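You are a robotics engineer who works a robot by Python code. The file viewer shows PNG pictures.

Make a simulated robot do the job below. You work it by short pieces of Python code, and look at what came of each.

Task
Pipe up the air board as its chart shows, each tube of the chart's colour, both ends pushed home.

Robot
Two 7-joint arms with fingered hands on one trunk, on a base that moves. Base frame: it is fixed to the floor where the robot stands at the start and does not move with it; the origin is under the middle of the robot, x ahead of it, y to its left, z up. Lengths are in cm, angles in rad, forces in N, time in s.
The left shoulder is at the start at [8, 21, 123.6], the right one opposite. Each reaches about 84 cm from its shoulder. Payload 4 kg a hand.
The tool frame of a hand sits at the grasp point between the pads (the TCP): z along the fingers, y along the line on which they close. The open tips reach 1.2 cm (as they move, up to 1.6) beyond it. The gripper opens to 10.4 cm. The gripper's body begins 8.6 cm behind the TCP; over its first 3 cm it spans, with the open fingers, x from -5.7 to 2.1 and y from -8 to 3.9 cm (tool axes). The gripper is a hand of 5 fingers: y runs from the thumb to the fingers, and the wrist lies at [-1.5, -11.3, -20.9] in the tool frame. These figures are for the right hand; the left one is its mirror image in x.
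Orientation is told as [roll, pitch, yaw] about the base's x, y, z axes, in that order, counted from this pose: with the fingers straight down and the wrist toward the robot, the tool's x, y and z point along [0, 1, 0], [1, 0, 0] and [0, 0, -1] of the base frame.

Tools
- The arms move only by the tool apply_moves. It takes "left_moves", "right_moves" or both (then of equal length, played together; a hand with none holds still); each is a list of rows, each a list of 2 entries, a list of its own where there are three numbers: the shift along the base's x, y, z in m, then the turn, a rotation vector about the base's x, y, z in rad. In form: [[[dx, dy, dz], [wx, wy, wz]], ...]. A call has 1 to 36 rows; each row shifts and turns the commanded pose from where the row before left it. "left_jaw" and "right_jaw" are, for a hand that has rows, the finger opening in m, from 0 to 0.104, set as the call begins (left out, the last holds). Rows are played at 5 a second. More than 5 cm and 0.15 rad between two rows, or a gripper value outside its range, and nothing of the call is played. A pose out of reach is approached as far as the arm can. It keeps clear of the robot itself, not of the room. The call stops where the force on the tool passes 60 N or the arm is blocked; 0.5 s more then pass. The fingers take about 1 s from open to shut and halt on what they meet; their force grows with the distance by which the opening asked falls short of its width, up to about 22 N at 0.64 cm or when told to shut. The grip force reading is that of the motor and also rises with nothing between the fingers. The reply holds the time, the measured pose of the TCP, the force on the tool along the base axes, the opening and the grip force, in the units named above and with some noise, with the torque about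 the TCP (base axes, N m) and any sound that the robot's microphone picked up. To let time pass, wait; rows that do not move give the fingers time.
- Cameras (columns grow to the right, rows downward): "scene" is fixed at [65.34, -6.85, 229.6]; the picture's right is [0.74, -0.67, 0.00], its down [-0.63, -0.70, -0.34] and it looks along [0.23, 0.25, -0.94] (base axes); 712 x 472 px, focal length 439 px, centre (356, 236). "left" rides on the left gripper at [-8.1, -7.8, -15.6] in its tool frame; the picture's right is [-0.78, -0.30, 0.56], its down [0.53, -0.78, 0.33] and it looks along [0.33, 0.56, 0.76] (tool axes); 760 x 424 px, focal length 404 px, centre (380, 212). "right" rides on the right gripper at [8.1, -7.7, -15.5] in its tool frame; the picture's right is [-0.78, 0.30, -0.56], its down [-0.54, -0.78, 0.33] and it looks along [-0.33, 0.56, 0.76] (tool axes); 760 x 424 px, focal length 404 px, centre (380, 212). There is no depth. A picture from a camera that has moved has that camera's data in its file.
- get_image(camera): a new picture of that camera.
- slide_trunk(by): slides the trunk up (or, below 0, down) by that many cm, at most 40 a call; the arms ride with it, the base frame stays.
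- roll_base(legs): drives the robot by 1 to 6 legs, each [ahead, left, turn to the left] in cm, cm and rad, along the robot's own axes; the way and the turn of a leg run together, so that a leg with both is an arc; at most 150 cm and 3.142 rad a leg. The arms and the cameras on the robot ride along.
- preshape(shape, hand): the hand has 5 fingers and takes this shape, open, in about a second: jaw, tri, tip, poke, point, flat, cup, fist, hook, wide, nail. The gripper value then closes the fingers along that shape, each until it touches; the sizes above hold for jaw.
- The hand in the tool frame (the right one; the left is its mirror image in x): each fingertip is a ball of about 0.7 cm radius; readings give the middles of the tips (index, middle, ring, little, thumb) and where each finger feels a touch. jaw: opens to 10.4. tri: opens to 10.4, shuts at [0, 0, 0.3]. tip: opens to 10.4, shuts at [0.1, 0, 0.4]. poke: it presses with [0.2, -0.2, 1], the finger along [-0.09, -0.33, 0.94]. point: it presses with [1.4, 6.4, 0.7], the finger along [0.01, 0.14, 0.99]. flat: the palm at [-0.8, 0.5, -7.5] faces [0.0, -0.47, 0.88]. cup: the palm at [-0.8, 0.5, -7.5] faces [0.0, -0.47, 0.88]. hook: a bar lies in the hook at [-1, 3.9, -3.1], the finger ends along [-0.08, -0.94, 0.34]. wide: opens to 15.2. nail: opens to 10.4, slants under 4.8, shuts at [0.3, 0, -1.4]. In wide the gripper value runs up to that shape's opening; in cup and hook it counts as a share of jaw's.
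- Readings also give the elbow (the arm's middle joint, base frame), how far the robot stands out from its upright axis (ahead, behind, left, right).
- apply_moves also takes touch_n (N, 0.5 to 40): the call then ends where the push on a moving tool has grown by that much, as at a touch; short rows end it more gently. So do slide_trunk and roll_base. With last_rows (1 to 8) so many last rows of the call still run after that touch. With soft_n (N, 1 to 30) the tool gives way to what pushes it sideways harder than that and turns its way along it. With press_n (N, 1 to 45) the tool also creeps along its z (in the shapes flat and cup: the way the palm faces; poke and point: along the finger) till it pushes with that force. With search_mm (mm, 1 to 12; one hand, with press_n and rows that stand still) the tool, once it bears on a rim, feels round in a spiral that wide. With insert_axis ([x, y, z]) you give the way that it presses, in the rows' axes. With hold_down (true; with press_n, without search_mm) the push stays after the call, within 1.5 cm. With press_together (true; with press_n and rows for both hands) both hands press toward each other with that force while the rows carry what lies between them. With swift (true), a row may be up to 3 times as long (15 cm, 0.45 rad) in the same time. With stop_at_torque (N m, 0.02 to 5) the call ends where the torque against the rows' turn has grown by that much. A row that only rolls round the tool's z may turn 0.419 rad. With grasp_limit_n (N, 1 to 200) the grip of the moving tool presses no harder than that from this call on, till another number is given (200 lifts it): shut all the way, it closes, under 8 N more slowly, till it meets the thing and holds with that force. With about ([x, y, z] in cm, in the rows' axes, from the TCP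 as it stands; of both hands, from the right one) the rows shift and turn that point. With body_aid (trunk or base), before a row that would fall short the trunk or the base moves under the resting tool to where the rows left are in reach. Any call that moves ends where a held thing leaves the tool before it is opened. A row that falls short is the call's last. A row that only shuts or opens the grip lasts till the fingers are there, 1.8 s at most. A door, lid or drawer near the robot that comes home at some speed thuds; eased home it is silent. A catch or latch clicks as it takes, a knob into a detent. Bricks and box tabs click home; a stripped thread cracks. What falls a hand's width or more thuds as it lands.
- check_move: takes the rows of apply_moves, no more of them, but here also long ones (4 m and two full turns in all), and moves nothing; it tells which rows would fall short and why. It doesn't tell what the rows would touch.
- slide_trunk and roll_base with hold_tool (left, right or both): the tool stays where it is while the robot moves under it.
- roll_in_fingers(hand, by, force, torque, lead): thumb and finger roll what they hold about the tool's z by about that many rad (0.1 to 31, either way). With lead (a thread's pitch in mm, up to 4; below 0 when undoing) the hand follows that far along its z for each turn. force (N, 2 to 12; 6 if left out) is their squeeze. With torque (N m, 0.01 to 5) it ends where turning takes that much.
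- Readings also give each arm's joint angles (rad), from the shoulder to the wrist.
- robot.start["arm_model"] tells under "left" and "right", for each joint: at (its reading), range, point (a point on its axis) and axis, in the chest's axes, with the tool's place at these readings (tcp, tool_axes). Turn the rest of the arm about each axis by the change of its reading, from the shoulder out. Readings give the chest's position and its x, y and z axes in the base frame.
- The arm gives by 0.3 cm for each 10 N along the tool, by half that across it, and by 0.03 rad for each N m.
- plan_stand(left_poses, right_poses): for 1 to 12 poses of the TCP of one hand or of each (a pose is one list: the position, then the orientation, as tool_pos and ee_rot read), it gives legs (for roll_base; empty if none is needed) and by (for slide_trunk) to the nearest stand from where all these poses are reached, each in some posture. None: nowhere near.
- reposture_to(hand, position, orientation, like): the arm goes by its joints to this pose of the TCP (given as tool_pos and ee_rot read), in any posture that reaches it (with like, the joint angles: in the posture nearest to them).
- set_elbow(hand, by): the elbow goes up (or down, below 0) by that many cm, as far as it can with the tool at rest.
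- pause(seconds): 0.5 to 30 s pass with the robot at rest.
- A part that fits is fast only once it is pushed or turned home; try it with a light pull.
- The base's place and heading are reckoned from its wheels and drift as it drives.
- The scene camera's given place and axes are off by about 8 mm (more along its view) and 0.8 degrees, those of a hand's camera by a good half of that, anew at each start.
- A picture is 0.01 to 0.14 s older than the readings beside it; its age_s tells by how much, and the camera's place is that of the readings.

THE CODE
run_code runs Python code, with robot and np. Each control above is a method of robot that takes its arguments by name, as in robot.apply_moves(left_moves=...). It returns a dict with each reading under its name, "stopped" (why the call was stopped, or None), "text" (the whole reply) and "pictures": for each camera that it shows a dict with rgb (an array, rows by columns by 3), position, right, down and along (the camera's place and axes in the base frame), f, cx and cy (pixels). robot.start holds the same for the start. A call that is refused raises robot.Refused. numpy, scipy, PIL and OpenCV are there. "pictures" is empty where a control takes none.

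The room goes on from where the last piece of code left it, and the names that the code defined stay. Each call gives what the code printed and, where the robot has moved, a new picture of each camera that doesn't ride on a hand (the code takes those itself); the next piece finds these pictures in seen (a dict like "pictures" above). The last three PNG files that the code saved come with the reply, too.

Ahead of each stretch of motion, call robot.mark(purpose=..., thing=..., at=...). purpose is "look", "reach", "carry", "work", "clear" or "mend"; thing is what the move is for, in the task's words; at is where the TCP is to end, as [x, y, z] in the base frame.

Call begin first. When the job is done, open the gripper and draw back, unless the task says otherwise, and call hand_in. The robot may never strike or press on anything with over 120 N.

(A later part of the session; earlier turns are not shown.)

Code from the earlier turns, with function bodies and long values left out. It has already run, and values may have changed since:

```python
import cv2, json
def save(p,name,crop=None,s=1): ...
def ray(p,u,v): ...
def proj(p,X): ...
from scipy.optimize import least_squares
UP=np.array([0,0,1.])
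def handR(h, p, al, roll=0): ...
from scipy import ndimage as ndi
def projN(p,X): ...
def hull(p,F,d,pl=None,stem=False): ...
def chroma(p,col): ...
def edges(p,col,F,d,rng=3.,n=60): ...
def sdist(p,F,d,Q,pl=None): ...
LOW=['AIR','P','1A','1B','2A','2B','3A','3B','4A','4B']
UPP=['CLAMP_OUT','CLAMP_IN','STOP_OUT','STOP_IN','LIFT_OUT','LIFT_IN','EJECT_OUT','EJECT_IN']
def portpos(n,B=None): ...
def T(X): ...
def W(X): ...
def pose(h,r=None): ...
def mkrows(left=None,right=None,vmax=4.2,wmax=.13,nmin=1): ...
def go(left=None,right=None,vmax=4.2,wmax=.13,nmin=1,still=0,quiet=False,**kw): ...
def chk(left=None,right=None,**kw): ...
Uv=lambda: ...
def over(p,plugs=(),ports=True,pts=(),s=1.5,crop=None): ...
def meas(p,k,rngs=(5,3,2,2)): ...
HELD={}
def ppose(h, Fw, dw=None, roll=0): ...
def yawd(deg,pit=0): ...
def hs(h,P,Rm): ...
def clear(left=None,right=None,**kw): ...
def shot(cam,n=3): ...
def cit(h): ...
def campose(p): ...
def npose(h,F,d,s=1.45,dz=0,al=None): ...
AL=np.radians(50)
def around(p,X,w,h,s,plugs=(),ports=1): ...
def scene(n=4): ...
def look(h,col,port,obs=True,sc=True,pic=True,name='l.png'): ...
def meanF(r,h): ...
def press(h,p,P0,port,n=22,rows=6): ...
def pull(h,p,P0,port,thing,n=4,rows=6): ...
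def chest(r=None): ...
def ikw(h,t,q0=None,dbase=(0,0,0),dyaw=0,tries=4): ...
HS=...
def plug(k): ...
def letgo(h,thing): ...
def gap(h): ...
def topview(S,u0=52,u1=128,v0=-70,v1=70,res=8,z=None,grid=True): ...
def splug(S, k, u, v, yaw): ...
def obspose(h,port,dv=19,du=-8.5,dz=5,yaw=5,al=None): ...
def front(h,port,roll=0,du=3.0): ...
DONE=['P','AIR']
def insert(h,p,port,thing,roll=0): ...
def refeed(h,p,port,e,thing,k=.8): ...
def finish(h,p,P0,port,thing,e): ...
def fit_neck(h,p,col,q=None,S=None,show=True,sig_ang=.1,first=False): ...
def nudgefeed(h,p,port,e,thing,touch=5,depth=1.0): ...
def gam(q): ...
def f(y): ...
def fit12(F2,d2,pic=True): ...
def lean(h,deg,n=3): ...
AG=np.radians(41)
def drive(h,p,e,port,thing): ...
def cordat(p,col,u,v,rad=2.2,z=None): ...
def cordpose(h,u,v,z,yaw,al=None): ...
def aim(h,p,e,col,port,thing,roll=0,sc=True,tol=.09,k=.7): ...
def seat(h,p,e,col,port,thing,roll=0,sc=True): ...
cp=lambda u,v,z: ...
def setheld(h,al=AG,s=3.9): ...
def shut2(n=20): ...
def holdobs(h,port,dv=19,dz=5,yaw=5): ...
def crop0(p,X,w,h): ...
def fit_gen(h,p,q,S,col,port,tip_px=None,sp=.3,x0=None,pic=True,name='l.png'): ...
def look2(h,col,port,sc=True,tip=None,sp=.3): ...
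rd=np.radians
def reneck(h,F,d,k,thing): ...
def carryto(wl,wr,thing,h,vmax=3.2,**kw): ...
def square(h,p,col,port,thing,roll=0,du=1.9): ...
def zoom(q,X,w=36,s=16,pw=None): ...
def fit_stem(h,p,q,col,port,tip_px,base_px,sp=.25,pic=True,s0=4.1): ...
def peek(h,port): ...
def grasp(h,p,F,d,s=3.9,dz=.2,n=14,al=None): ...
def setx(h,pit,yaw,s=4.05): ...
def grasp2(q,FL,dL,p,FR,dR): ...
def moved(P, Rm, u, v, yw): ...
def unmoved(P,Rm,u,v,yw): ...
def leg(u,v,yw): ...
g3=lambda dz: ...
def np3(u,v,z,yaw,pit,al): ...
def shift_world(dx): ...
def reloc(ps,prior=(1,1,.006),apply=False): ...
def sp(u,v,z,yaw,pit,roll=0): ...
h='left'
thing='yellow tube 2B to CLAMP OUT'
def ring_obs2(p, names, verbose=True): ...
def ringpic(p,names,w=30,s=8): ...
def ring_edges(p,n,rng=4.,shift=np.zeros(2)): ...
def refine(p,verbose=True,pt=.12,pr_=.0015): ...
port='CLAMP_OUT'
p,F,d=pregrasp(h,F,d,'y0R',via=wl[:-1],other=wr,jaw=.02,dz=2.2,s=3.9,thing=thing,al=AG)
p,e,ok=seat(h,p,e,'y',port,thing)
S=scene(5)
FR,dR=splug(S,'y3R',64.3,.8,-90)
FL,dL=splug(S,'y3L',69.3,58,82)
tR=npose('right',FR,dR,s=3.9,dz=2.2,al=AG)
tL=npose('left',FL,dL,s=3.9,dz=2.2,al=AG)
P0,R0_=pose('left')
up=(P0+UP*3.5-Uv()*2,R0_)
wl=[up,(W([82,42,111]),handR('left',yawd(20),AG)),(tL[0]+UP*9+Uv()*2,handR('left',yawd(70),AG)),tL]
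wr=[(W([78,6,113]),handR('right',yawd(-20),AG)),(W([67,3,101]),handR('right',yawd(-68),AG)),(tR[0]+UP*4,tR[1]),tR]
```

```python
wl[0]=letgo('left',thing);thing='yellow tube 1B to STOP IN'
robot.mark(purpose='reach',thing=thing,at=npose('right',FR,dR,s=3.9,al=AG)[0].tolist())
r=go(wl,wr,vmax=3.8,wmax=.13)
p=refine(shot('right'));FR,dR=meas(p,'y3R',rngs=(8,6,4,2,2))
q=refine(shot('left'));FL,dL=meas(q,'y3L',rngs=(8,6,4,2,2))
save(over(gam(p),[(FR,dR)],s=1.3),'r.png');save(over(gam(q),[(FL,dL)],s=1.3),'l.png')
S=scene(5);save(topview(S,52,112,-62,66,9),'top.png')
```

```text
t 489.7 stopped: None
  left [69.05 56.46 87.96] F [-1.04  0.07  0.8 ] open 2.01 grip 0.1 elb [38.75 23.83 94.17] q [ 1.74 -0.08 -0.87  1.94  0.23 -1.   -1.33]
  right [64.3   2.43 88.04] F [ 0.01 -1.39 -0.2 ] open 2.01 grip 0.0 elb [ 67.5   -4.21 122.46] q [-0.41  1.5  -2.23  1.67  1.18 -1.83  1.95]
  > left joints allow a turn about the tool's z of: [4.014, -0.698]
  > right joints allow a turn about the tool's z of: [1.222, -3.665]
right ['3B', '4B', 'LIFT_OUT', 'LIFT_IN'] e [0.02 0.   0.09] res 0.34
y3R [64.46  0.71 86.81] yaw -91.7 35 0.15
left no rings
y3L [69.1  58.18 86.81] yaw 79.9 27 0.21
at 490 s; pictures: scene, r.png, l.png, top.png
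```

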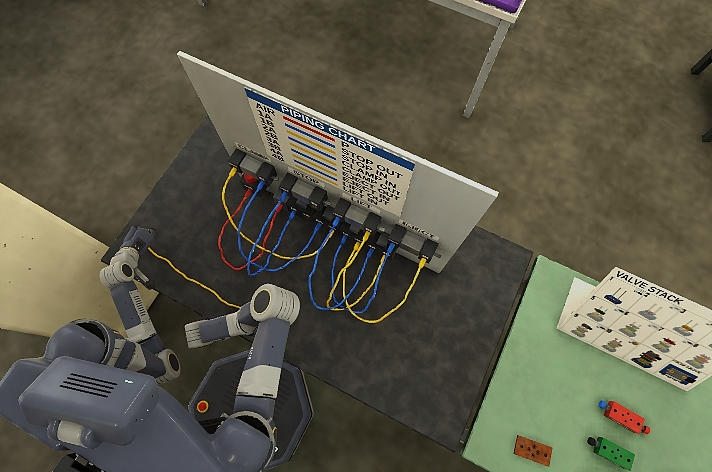

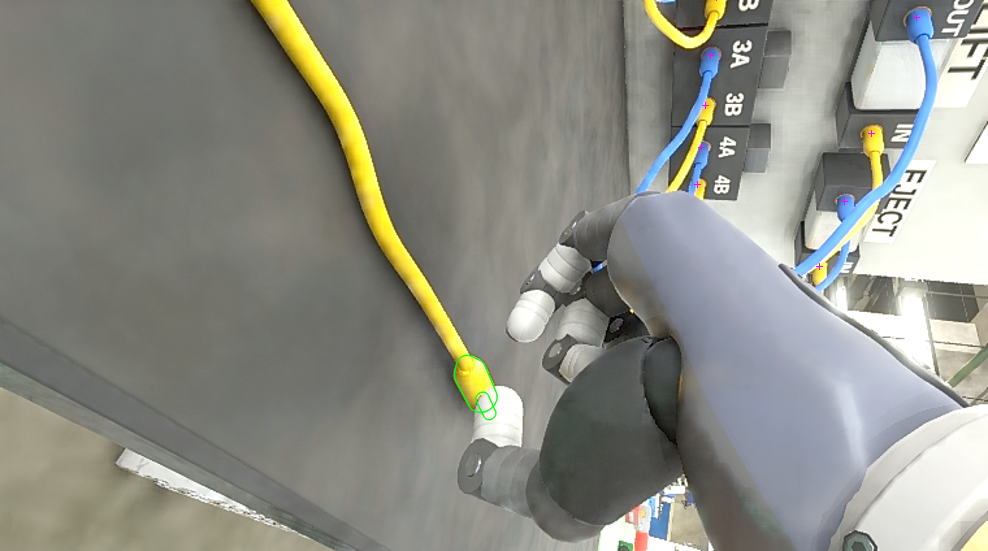

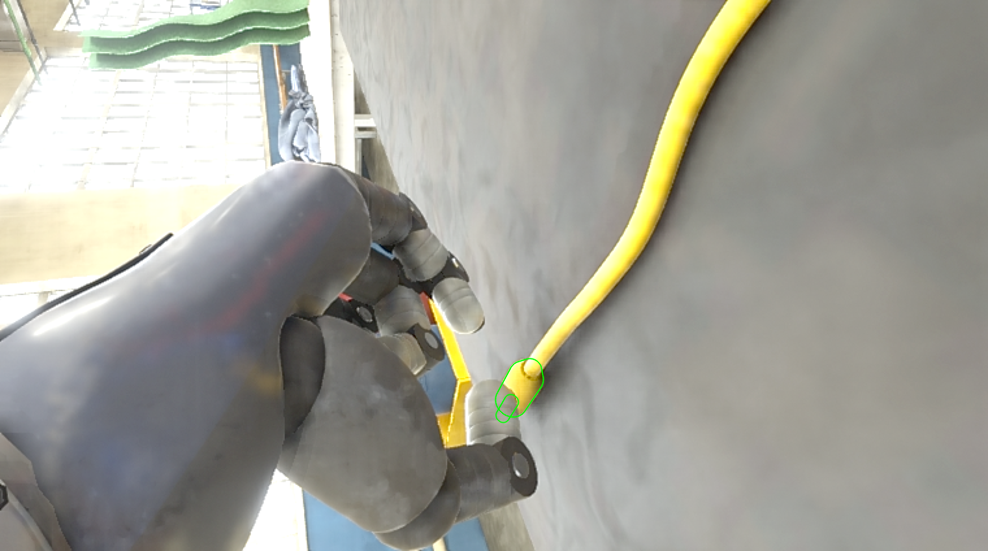

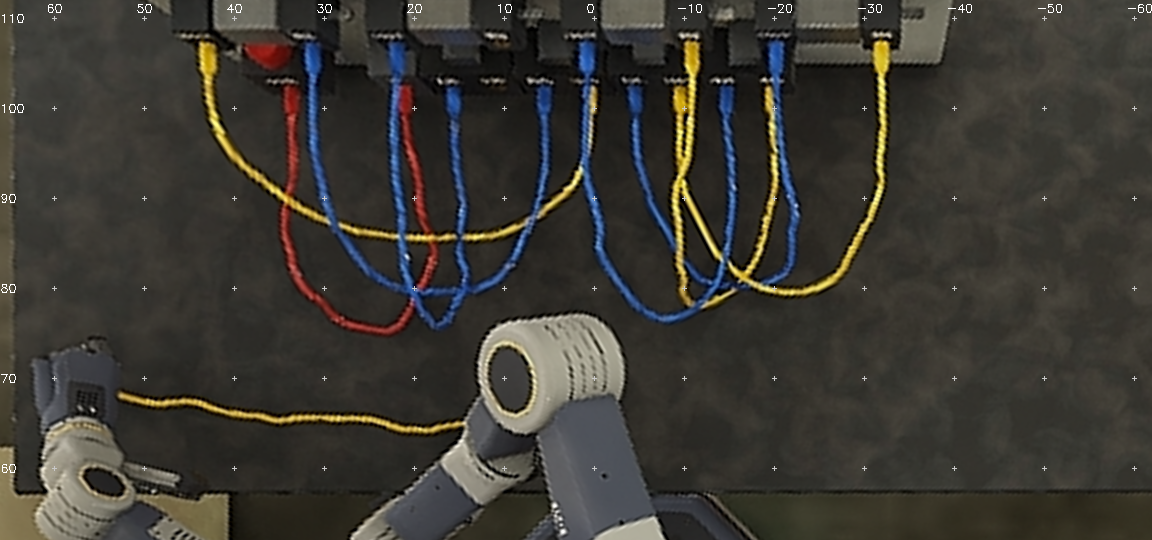

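```python
h='right';port='1B';setheld('left');setheld('right')
A=npose('left',FL,dL,s=3.9,dz=.2,al=AG);B=npose('right',FR,dR,s=3.9,dz=.2,al=AG)
ob=obspose('left',port,dv=23,dz=18.5)
wr=[(B[0]+UP*3,B[1]),cordpose('right',68,6,99,-68),ppose(h,W([83,8,104]),yawd(-25,5)),ppose(h,W([93.5,8.4,98.5]),yawd(-3,1),rd(2)),front(h,port,3,2.7)]
wl=[(A[0]+UP*3,A[1]),cordpose('left',72,52,101,60),(W([82,40,113]),handR('left',yawd(22),AL)),(ob[0]+W([-3,2,1.5]),ob[1]),ob]
o=clear(wl,wr,vmax=3.2,wmax=.12);chk(wl,wr,vmax=3.2,wmax=.12)
q0=None
for w in wr: q0,e_,el=ikw('right',w,q0=q0,tries=1);print('err %.2f'%e_,q0.round(2),el.round(0))
```

```text
18 rows; min hand-hand 18.5, board 4.2, table 3.2; max sep 54.3
18 rows: every row is in reach
left fingertips at the last pose, as now bent (base frame): [[74.3, 59.9, 113.3], [71.9, 61.3, 116.2], [72.2, 61.8, 118.1], [72.3, 61.9, 119.3], [73.2, 63.2, 113.4]]
right fingertips at the last pose, as now bent (base frame): [[84.1, 42.8, 94.2], [83.6, 40.3, 97.4], [84.4, 40.1, 99.0], [84.9, 40.1, 100.3], [85.3, 39.5, 94.2]]
err 0.00 [-0.39  1.52 -2.21  1.66  1.21 -1.83  1.93] [ 68.  -5. 123.]
err 0.00 [-0.28  1.8  -2.11  1.9   1.08 -1.75  1.59] [ 68.  -8. 131.]
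err 0.00 [ 0.11  1.97 -2.1   1.91  0.62 -1.01  0.93] [ 66. -19. 136.]
err 0.00 [ 0.28  1.8  -2.22  1.51  0.38 -0.19  0.7 ] [ 67. -24. 132.]
err 0.00 [ 0.23  1.65 -2.25  1.24  0.33  0.01  0.65] [ 68. -23. 127.]
at 490 s; pictures: scene
```

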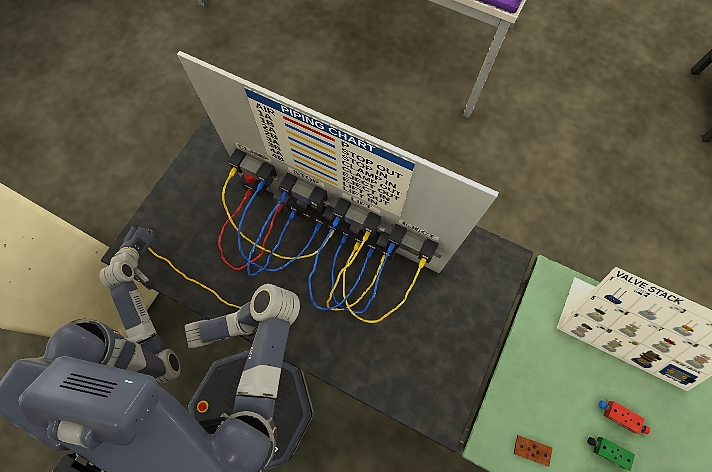

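```python
r=grasp2(q,FL,dL,p,FR,dR)
assert all(1.3<gap(x)[0]<1.9 for x in ('left','right'))
A=pose('left');B=pose('right');wl[0]=(A[0]+UP*3,A[1]);wr[0]=(B[0]+UP*3,B[1])
r=carryto(wl,wr,thing,h)
p,e=look(h,'y',port)
save(over(gam(shot('left',2)),s=1.3),'r.png')
```

```text
None (1.4, -5.44) (1.64, -5.39)
16 rows; min hand-hand 18.4, board 4.2, table 1.7; max sep 54.4
t 497.1 stopped: None
  left [ 91.77  32.05 112.34] F [ 0.16  0.15 -0.1 ] open 0.02 grip 8.8 elb [ 55.24  46.97 107.09] q [ 0.83  1.04 -0.64  1.47  1.41 -1.45 -1.71]
  right [94.85  8.98 93.18] F [-0.94  0.35  0.1 ] open 0.01 grip 8.8 elb [ 68.15 -23.38 127.07] q [ 0.25  1.64 -2.24  1.26  0.45 -0.01  0.53]
  > left joints allow a turn about the tool's z of: [2.269, -5.76]
  > right joints allow a turn about the tool's z of: [3.84, -4.712]
(1.51, -5.9) (1.64, -5.87)
right pitch 11.5 yaw -7.2 up 0.01 lat -0.01 s 3.72 [18] own 0 scene -0.15 (90)
 tip-port [-1.42 -0.71  0.97] dir yaw -8.1 pitch 11.0 rings 3 2
at 499 s; pictures: scene, l.png, r.png
```

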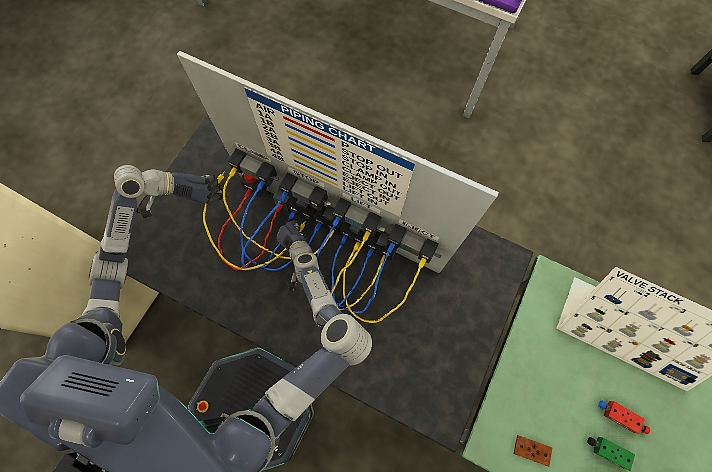

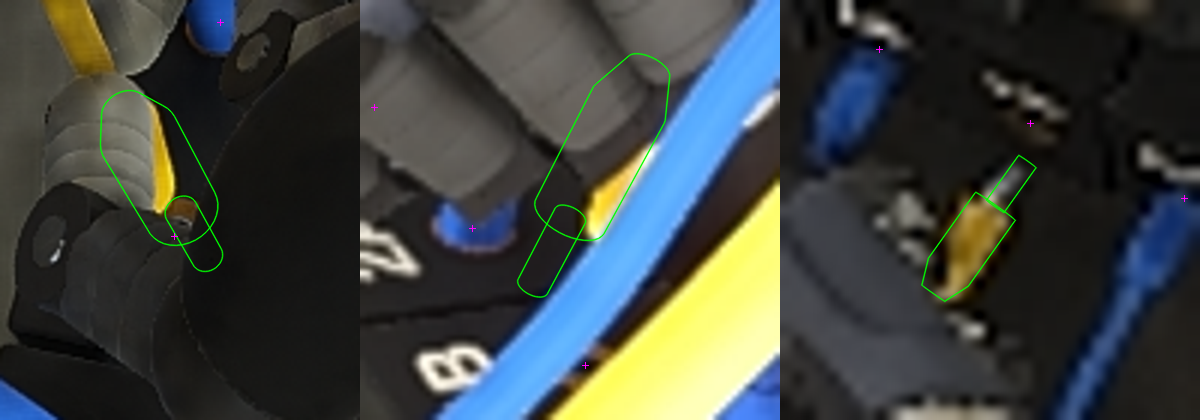

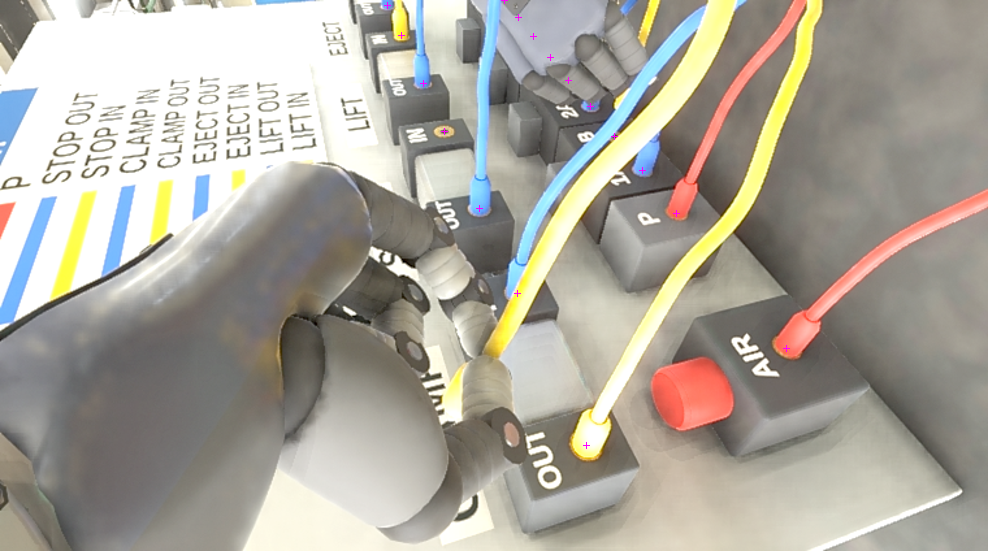

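```python
q=refine(shot('left',4));S=scene(6)
def trace(pts,col,sc=1.3,t0=12,t1=50):
    sig=chroma(S,col);out=[]
    for a,b,lo,hi in pts:
        r_=ray(q,a/sc,b/sc);r_=r_[1] if isinstance(r_,tuple) else r_;r_=r_/np.linalg.norm(r_)
        X=q['position']+np.outer(np.arange(t0,t1,.1),r_);Tt=np.array([T(x) for x in X]);X=X[(Tt[:,1]>lo)&(Tt[:,1]<hi)]
        uv=projN(S,X)-.5;v=ndi.map_coordinates(sig,[uv[:,1],uv[:,0]],order=1);out.append(T(X[v.argmax()]));print(col,out[-1].round(1),int(v.max()))
    return np.array(out)
Y0=trace([(600,415,28,34),(640,333,28,34),(700,256,24,33),(748,192,20,32),(778,122,14,28),(804,52,8,22)],'y')
B1=trace([(520,250,19,25),(545,200,19,25),(600,140,19,25),(650,75,17,24),(700,22,15,23)],'b')
def dens(C): return np.vstack([np.linspace(a,b,10) for a,b in zip(C,C[1:])])
B2=np.array([[97,14.5,107.5],[92,14.5,106.5],[86,14.5,103],[80,14,98]]);C=np.vstack([dens(Y0),dens(B1),dens(B2),dens(np.array([[100,13.4,94.4],[96,13.4,94.3],[90,13.3,93.5]])),dens(np.array([[100,18.5,94.4],[96,18.5,94.3],[90,18,92.5]]))])
tg=[T(portpos(port))+[-x,0,0] for x in (0,1.5,3)]
for tcp in [(91.8,32,112.3),(91,39,103),(91,39,106),(91,39,99),(93,40,104),(94,40,101),(88,38,104),(86,36,104),(84,34,104),(91,42,108)]:
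    w=(W(tcp),ob[1]);cam=T(w[0]+w[1]@cit('left')[0]);m=[]
    for g in tg:
        dd=(g-cam)/np.linalg.norm(g-cam);s_=(C-cam)@dd;m.append(np.linalg.norm(C-cam-np.outer(s_,dd),axis=1).min())
    Hs=np.array([T(x) for x in hs('left',*w)]);hc=(np.linalg.norm(Hs[:,None]-C[None],axis=2)-HS[:,3][:,None]).min()
    print(tcp,cam.round(0),np.round(m,1),'hand-cord %.1f'%hc)
```

```text
left ['AIR', 'STOP_IN'] e [ 0.04 -0.02  0.02] res 0.64
y [ 97.6  32.4 107.3] 126
y [ 92.3  31.8 106.5] 98
y [ 89.9  30.6 104. ] 97
y [ 88.5  29.1 101.3] 88
y [86.9 27.2 99.3] 89
y [93.3 11.  80.6] 33
b [ 96.6  22.4 107.7] 89
b [ 92.9  22.8 106.8] 86
b [ 89.6  23.  104.6] 82
b [89.2 18.6 99.6] 85
b [86.3 19.4 98.2] 86
(91.8, 32, 112.3) [ 76.  41. 116.] [0.5 0.2 0.2] hand-cord 6.1
(91, 39, 103) [ 75.  48. 107.] [0.1 0.2 0.5] hand-cord 3.3
(91, 39, 106) [ 75.  48. 110.] [1.1 1.4 1.6] hand-cord 3.9
(91, 39, 99) [ 75.  48. 103.] [0.7 0.8 0.5] hand-cord 4.3
(93, 40, 104) [ 77.  49. 108.] [0.3 0.2 0.3] hand-cord 3.4
(94, 40, 101) [ 78.  49. 105.] [0.9 1.  1. ] hand-cord 4.2
(88, 38, 104) [ 72.  47. 108.] [1.1 1.4 1.5] hand-cord 4.7
(86, 36, 104) [ 70.  45. 108.] [1.4 1.5 1.5] hand-cord 5.5
(84, 34, 104) [ 68.  43. 108.] [1.5 1.3 0.8] hand-cord 6.6
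(91, 42, 108) [ 75.  51. 112.] [0.9 1.3 1.6] hand-cord 6.7
at 499 s; pictures: none, as the robot has not moved
```

```python
wl=[(W([91,38,111]),ob[1]),(W([90.5,39,106]),ob[1])]
robot.mark(purpose='look',thing='port 1B',at=wl[-1][0].tolist())
go(wl,None,vmax=3,nmin=3,quiet=True)
setheld('right');p,e=look(h,'y',port)
```

```text
right pitch -1.6 yaw -1.2 up -0.04 lat 0.01 s 3.78 [40] own 31 scene 0.34 (97)
 tip-port [-1.21 -0.09 -0.21] dir yaw -1.5 pitch -1.6 rings 3 1
at 501 s; pictures: scene, l.png
```

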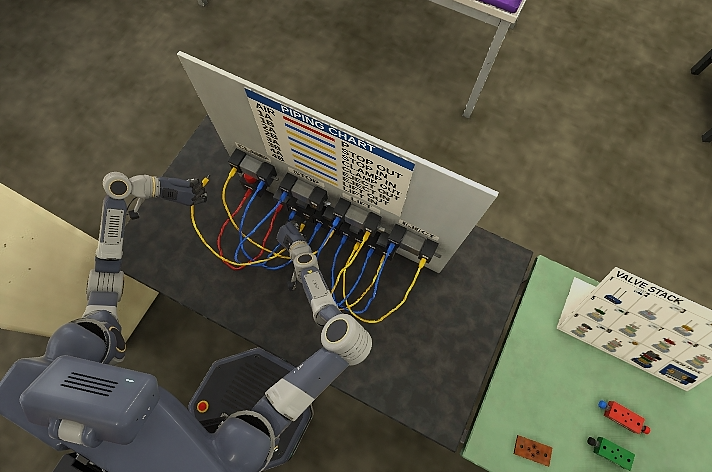

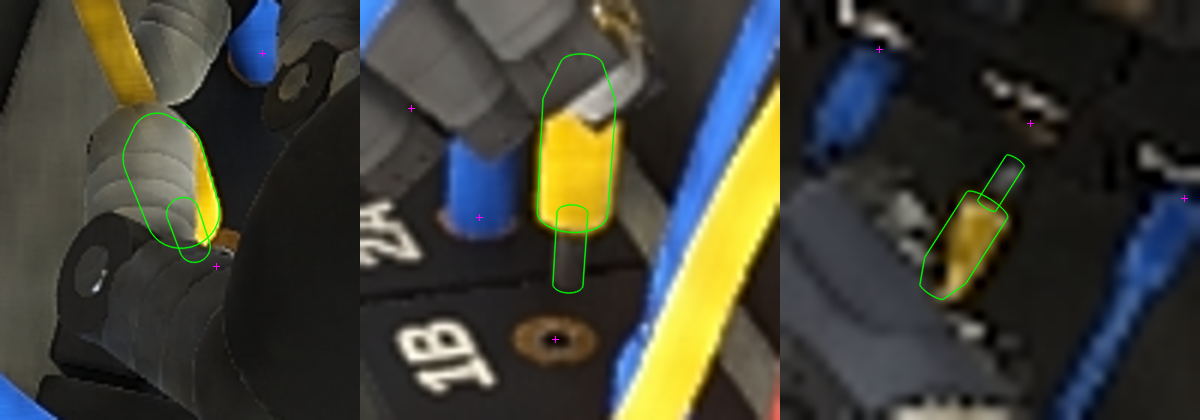

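```python
q=refine(shot('left',4));refine(shot('right',4))
p,e,ok=seat(h,p,e,'y',port,thing,roll=3)
```

```text
left ['AIR', '1B', 'STOP_IN'] e [-0.01  0.13  0.01] res 0.94
right ['AIR', 'CLAMP_OUT', 'CLAMP_IN'] e [ 0.07 -0.02  0.15] res 0.35
right pitch -1.2 yaw -1.8 up -0.04 lat 0.02 s 3.81 [40] own 31 scene 0.01 (124)
 tip-port [-0.4  -0.12 -0.04] dir yaw -0.3 pitch 0.4 rings 3 2
right pitch -1.3 yaw -1.8 up -0.03 lat 0.00 s 3.83 [40] own 30 scene 0.12 (134)
 tip-port [-0.26  0.06 -0.02] dir yaw -0.3 pitch 0.3 rings 3 2
feed None tip-port [0.59 0.13 0.15] F [-4.96  1.    0.2 ]
press None ['heard: snap'] tip-port [ 1.86  0.1  -0.08] F [-21.8   -5.21   0.3 ] open 0.25
pull None [] tip-port [ 1.22 -0.23  0.18] F [ 7.05  0.57 -0.3 ] mean [-3.32 -0.46  0.02]
OK 1B
at 507 s; pictures: scene, l.png, h.png
```

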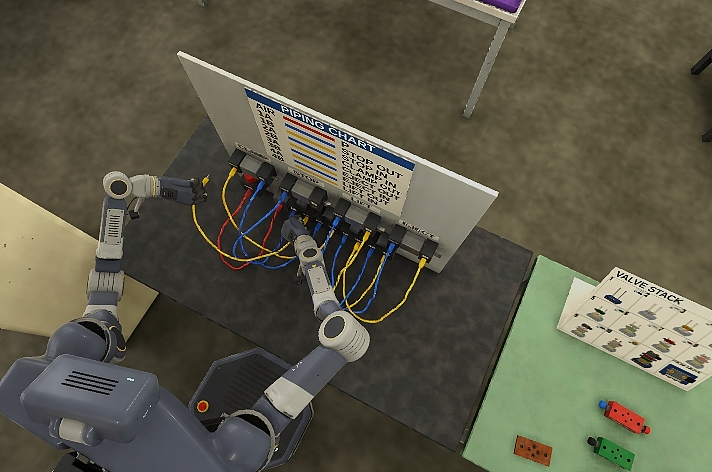

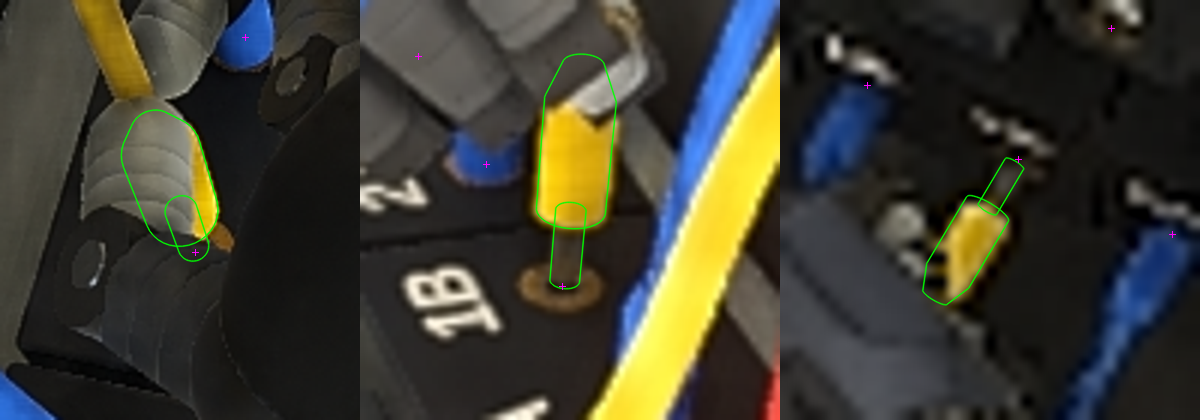

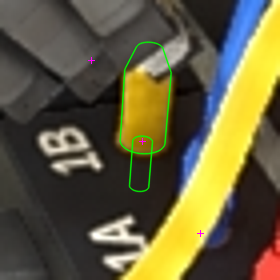

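```python
up=letgo('right',thing);h='left';port='STOP_IN'
ob=obspose('right',port,dv=22,dz=5)
wr=[up,(W([87,8,107]),handR('right',yawd(0),AG)),(W([86,1,115]),ob[1]),(W([88,-13,114.5]),ob[1]),ob]
wl=[(W([87,39,112]),handR(h,yawd(-3),rd(56))),(W([86,32,116]),handR(h,yawd(-3),rd(58))),(W([87,13,115]),handR(h,yawd(0),rd(56))),ppose(h,W([94,5,109.5]),yawd(0,8)),front(h,port,0,2.7)]
r=carryto(wl,wr,thing,h)
p,e=look(h,'y',port)
S=scene(4);save(topview(S,58,112,-40,50,11),'top.png')
```

```text
14 rows; min hand-hand 6.1, board 2.9, table 8.7; max sep 33.3
t 515.4 stopped: None
  left [ 94.9    4.46 106.68] F [ 0.22  0.02 -0.1 ] open 0.02 grip 9.1 elb [ 64.1   34.48 108.2 ] q [ 0.22  1.08 -0.85  1.36  0.93 -1.14 -1.06]
  right [ 91.84 -17.31 112.47] F [ 0.12  0.6  -0.3 ] open 2.07 grip 0.1 elb [ 51.67 -40.84 115.9 ] q [ 1.07  1.34 -1.18  1.5  -1.31  1.03  1.46]
  > left joints allow a turn about the tool's z of: [2.443, -4.014]
  > right joints allow a turn about the tool's z of: [1.396, -1.745]
(1.56, -5.9) (3.56, -4.7)
left pitch -1.1 yaw 11.5 up -0.10 lat 0.05 s 3.99 [39] own 28 scene 0.13 (118)
 tip-port [-1.28 -0.96 -0.29] dir yaw -11.4 pitch -1.0 rings 5 9
at 515 s; pictures: scene, l.png, top.png
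```

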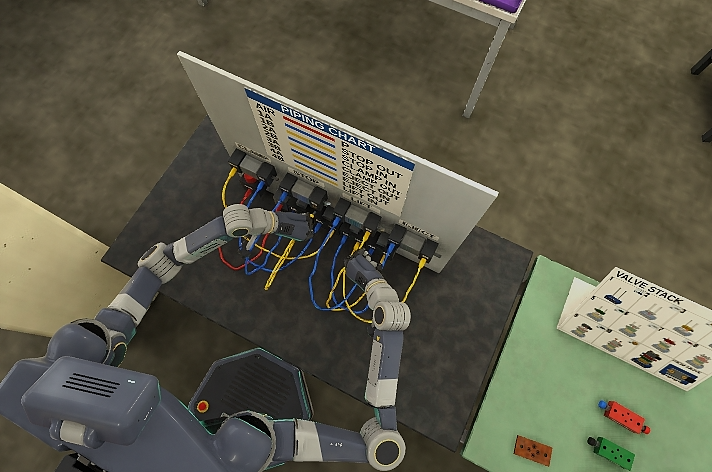

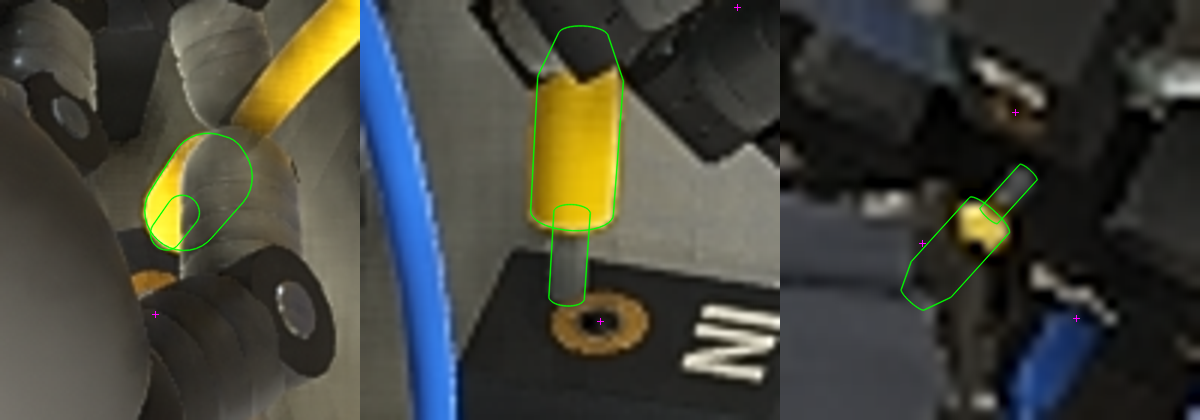

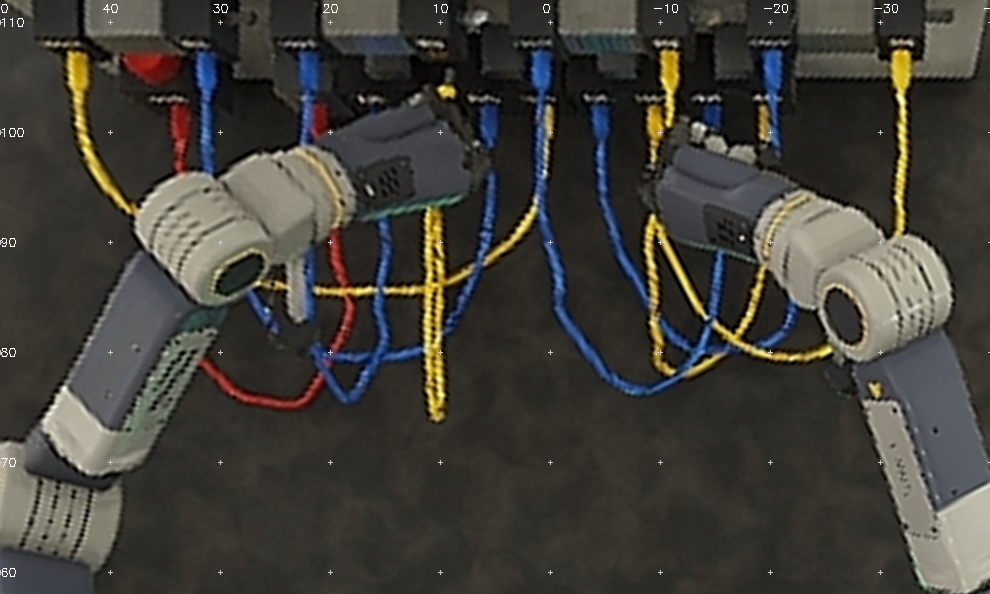

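```python
p=refine(shot('left',4),False);q=refine(shot('right',4),False)
e=fit_gen(h,p,q,None,'y',port,pic=False)
p,q,S,e=square(h,p,'y',port,thing);print(gap(h))
```

```text
tip [-1.28 -0.97 -0.26] yaw,pitch [-11.42  -0.17] s 4.01 miss [0.01 0.05 0.15] 42 68 None
3 rows; min hand-hand 11.5, board 3.1, table 21.0; max sep 22.9
tip [-0.62 -0.09 -0.07] yaw,pitch [-2.29 -3.27] s 4.00 miss [-0.01 -0.1  -0.04] 40 49 None
(1.56, -5.9)
at 517 s; pictures: scene, l.png
```

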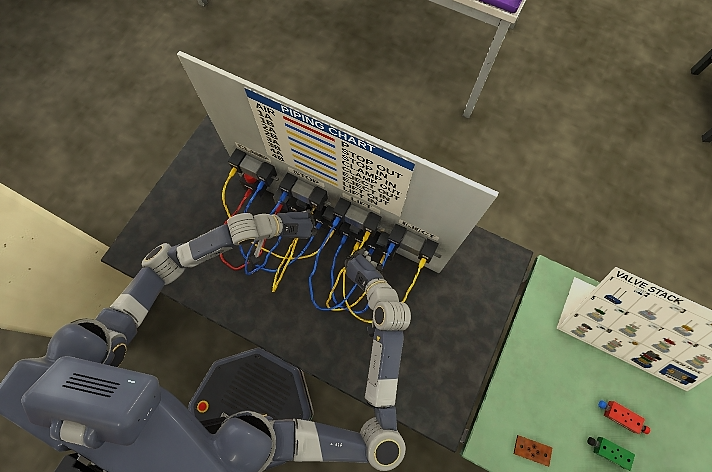

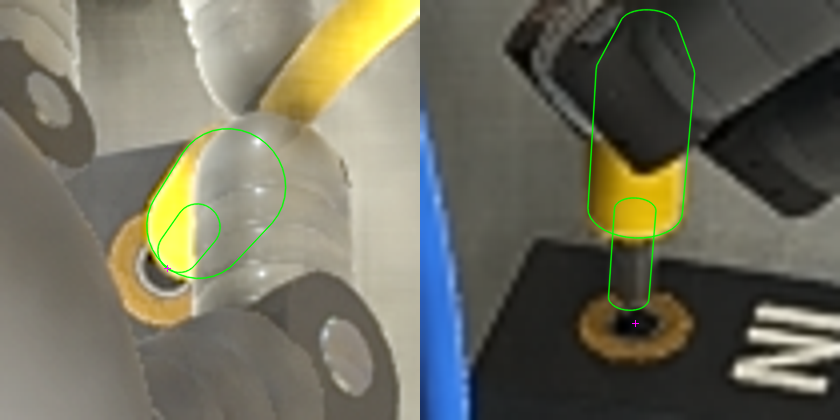

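```python
P,Rm=campose(p);pw=(P+Rm@HELD[h]['F'],Rm@HELD[h]['d'])
o0,im=zoom(q,portpos(port)-Uv(),w=36,s=14);save(np.hstack([im,zoom(q,portpos(port)-Uv(),w=36,s=14,pw=pw)[1]]),'h.png');print((proj(q,pw[0]+1.45*pw[1])-o0)*14,(proj(q,pw[0])-o0)*14)
```

```text
[249.87 310.32] [262.42 140.13]
at 517 s; pictures: h.png
```

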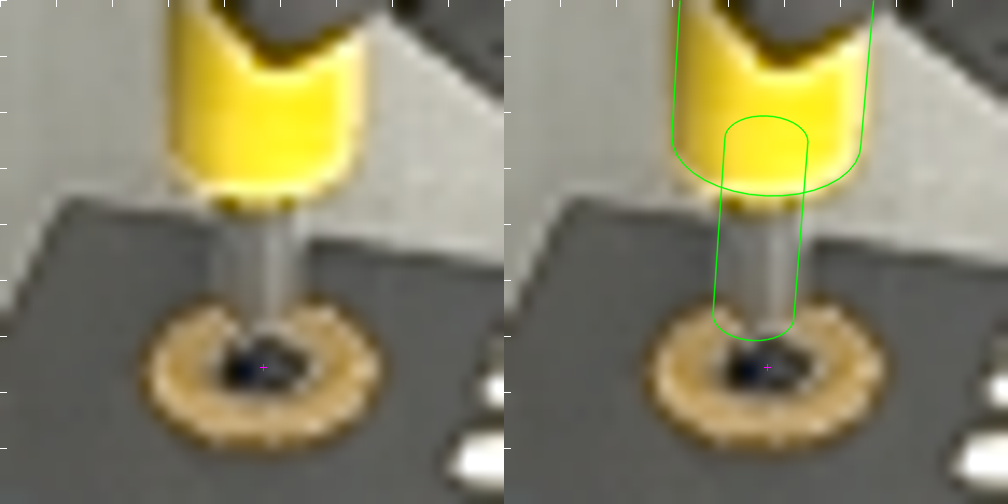

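```python
e=fit_stem(h,p,q,'y',port,o0+np.array([258,312])/14,o0+np.array([262,140])/14,s0=4.03)
if np.hypot(e[1],e[2])<.11:
    e2=e.copy();e2[1:]*=.6;ok=drive(h,p,e2,port,thing)
```

```text
tip [-0.62 -0.07 -0.02] yaw,pitch [-0.81 -1.24] s 4.00 miss [0.   0.01 0.1 ] 21 14
feed stopped in row 6 ( tip-port [ 0.5   0.05 -0.09] F [-0.93 -1.36 -0.5 ]
press None ['heard: snap'] tip-port [ 1.89 -0.25 -0.06] F [-17.58   1.23  -1.9 ] open 0.02
pull None [] tip-port [ 1.09  0.07 -0.12] F [ 5.27 -1.33 -0.6 ] mean [-0.61 -0.73 -0.59]
OK STOP_IN
at 523 s; pictures: scene, l.png, h.png
```

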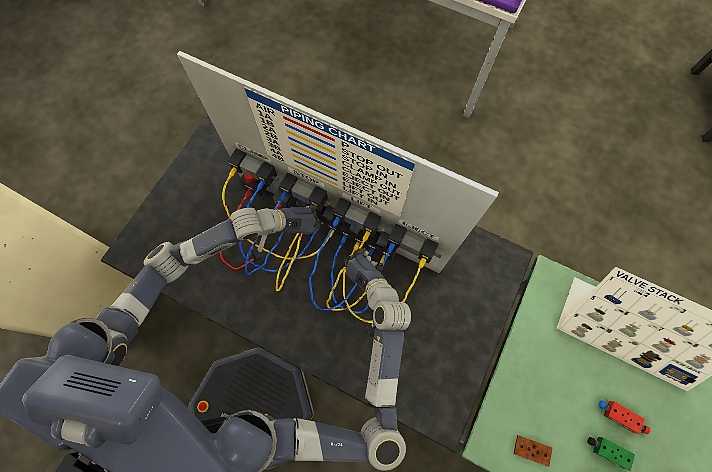

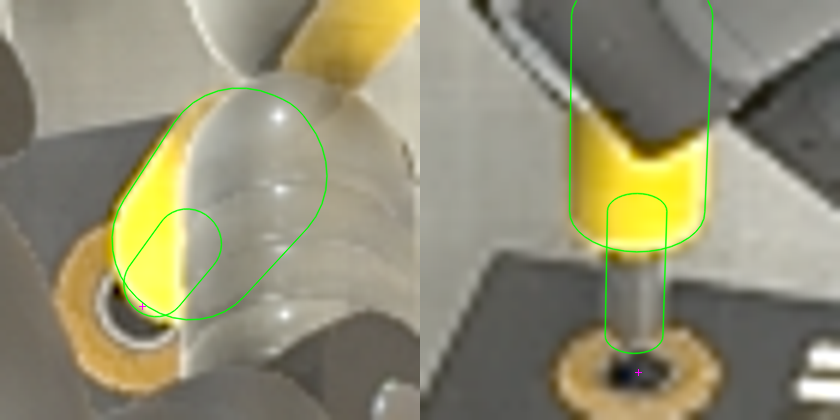

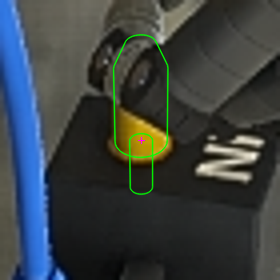

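```python
q_before=refine(shot('right',5))
up=letgo('left',thing)
wl=[up,(W([85,12,116]),handR('left',yawd(0),AG)),(W([72,30,118]),handR('left',yawd(-5),AG))]
wr=[(W([84,-20,117]),handR('right',yawd(3),rd(46))),(W([72,-22,118]),handR('right',yawd(5),AG))]
o=clear(wl,wr);print(robot.check_move(**mkrows(wl,wr,vmax=3.5))['text'].split('\n')[0])
robot.mark(purpose='clear',thing='the piped air board',at=wl[-1][0].tolist())
r=go(wl,wr,vmax=3.5,left_jaw=.05,right_jaw=.05)
pl_=refine(shot('left',6));pr_=refine(shot('right',6));S=scene(6)
save(over(gam(pl_),ports=False,s=1.6),'l.png');save(over(gam(pr_),ports=False,s=1.6),'r.png');save(topview(S,60,135,-45,52,11,grid=False),'top.png')
```

```text
right ['AIR', 'P', '1B', '2B', '3B', '4B', 'CLAMP_OUT', 'STOP_IN', 'EJECT_OUT'] e [-0.06  0.12 -0.06] res 0.53
12 rows; min hand-hand 11.9, board 2.8, table 22.4; max sep 52.0
every row is in reach
t 527.7 stopped: None
  left [ 72.1   30.04 118.09] F [0.7  0.16 0.8 ] open 4.99 grip 0.1 elb [ 48.74  51.98 108.83] q [ 1.16  1.11 -0.59  2.04  1.75 -1.72 -1.16]
  right [ 71.85 -22.   117.91] F [-0.18  0.39  0.2 ] open 5.01 grip 0.1 elb [ 37.14 -43.97 118.04] q [ 1.59  1.42 -0.98  1.94 -1.02  1.38  1.66]
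  > left joints allow a turn about the tool's z of: [1.396, -1.222]
  > right joints allow a turn about the tool's z of: [1.222, -1.396]
left ['AIR', '1B', '2B', '3B', 'STOP_IN', 'LIFT_IN'] e [0.06 0.09 0.06] res 0.60
right ['P', '1B', '3B', '4B'] e [ 0.09  0.03 -0.02] res 0.54
at 528 s; pictures: scene, l.png, r.png, top.png
```

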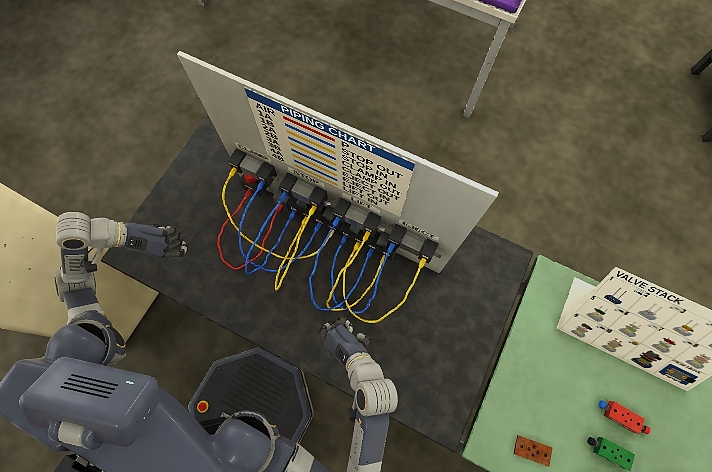

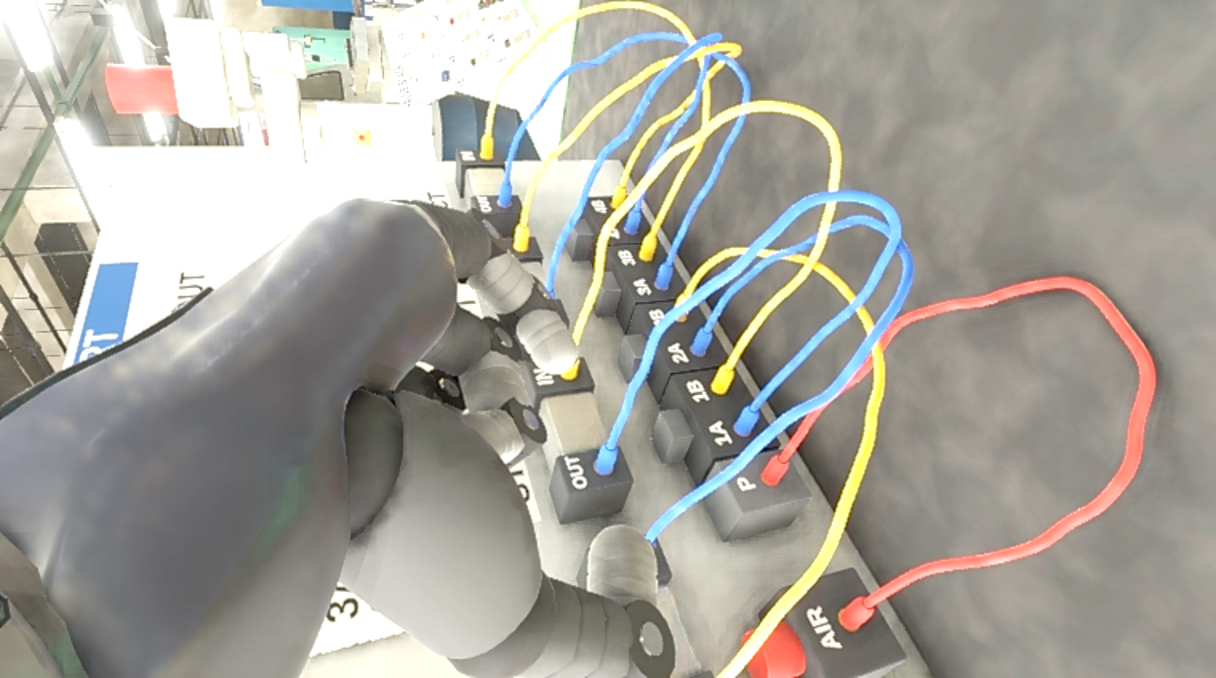

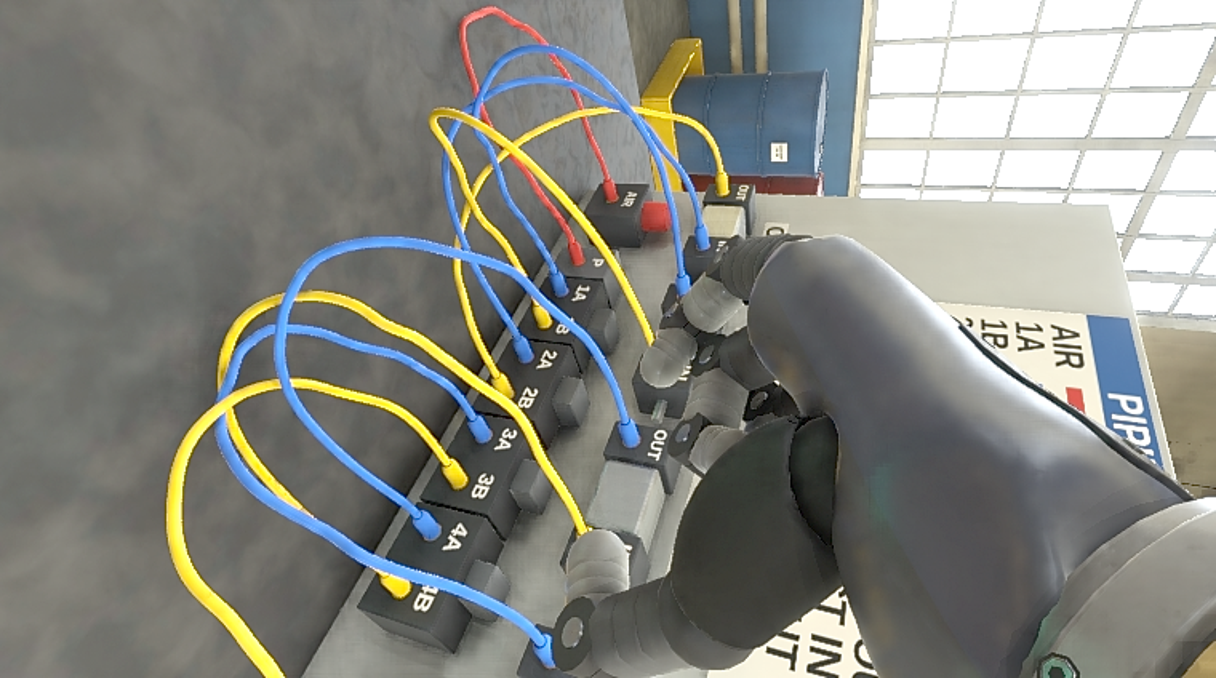

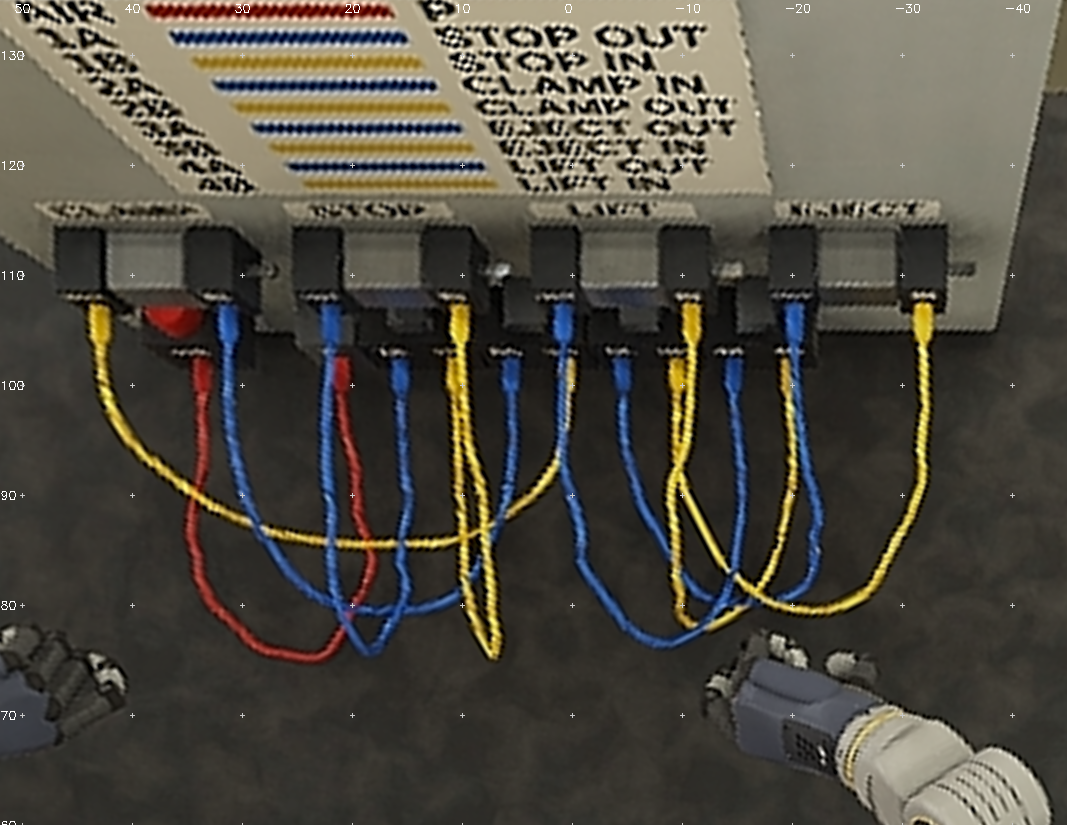

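```python
col={n:('r' if n in('AIR','P') else 'b' if n in('1A','2A','3A','4A','STOP_OUT','CLAMP_IN','EJECT_OUT','LIFT_OUT') else 'y') for n in LOW+UPP}
tiles=[]
for n in LOW+UPP:
    X=portpos(n);res=[]
    for nm,pp in (('L',pl_),('R',pr_),('Q',q_before)):
        uv=proj(pp,X)
        if not(15<uv[0]<745 and 15<uv[1]<409): continue
        s=0.
        for rng in (3,2,2):
            Q=edges(pp,col[n],X-Uv()*s,Uv(),rng,n=80)
            if len(Q)<25: break
            r_=least_squares(lambda y:sdist(pp,X-Uv()*y[0],Uv(),Q),[s],loss='cauchy',f_scale=.5);s=r_.x[0]
        else: res.append((int((np.abs(r_.fun)<.8).sum()),nm,round(float(s),2),pp))
    res.sort(key=lambda z:-z[0]);print(n,col[n],[(a,b,c) for a,b,c,_ in res])
    pp=res[0][3] if res else pr_
    im=around(gam(pp),X-Uv(),40,40,5,[(X,Uv())][:0],0).copy();o=crop0(pp,X-Uv(),40,40);V_,_=hull(pp,X,Uv());cv2.polylines(im,[(((V_-o)*5-.5)*16).astype(np.int32)],True,(0,255,0),1,cv2.LINE_AA,4);cv2.putText(im,n,(3,14),0,.5,(255,0,255),1);tiles.append(im)
save(np.vstack([np.hstack(tiles[i:i+6]) for i in (0,6,12)]),'h.png');print(len(set(DONE)))
```

```text
AIR r [(75, 'R', 0.11), (59, 'L', 0.1), (43, 'Q', 0.06)]
P r [(72, 'L', 0.05), (72, 'R', -0.01), (59, 'Q', -0.03)]
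1A b [(73, 'L', 0.12), (73, 'R', 0.03), (69, 'Q', 0.04)]
1B y [(72, 'L', -0.07), (53, 'R', -0.08), (51, 'Q', -0.05)]
2A b [(74, 'L', 0.05), (67, 'R', 0.02), (31, 'Q', -0.03)]
2B y [(68, 'Q', -0.08), (40, 'R', -0.14), (16, 'L', 0.06)]
3A b [(73, 'L', 0.04), (72, 'Q', -0.05), (69, 'R', -0.06)]
3B y [(74, 'L', -0.14), (71, 'Q', -0.1), (63, 'R', -0.18)]
4A b [(73, 'L', -0.02), (73, 'Q', -0.04), (71, 'R', -0.11)]
4B y [(55, 'Q', -0.14), (51, 'R', -0.33), (48, 'L', -0.26)]
CLAMP_OUT y [(55, 'R', 0.12), (34, 'Q', 0.02)]
CLAMP_IN b [(66, 'R', 0.04), (42, 'Q', -0.12)]
STOP_OUT b [(73, 'L', 0.11), (46, 'R', 0.8)]
STOP_IN y [(31, 'L', -0.09), (22, 'Q', -0.12)]
LIFT_OUT b [(71, 'R', -0.05), (68, 'Q', -0.08)]
LIFT_IN y [(73, 'L', -0.13), (70, 'Q', -0.16)]
EJECT_OUT b [(75, 'L', -0.1), (69, 'Q', -0.05)]
EJECT_IN y [(73, 'L', -0.21)]
18
at 528 s; pictures: h.png
```

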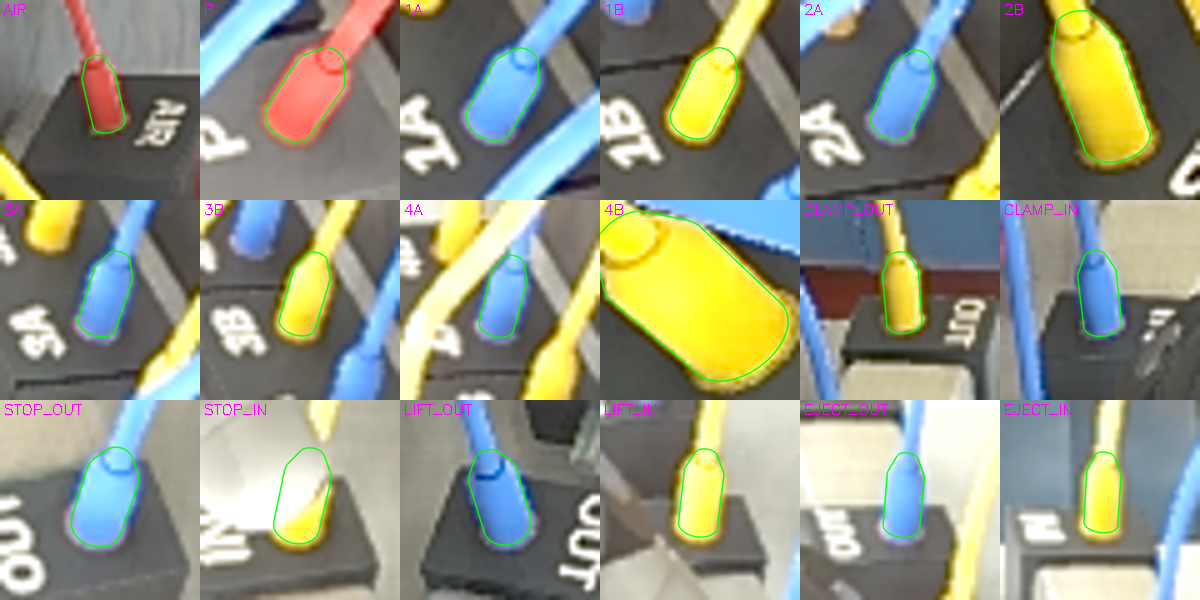

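Request:
hand_in()

```text
Handed in.
```

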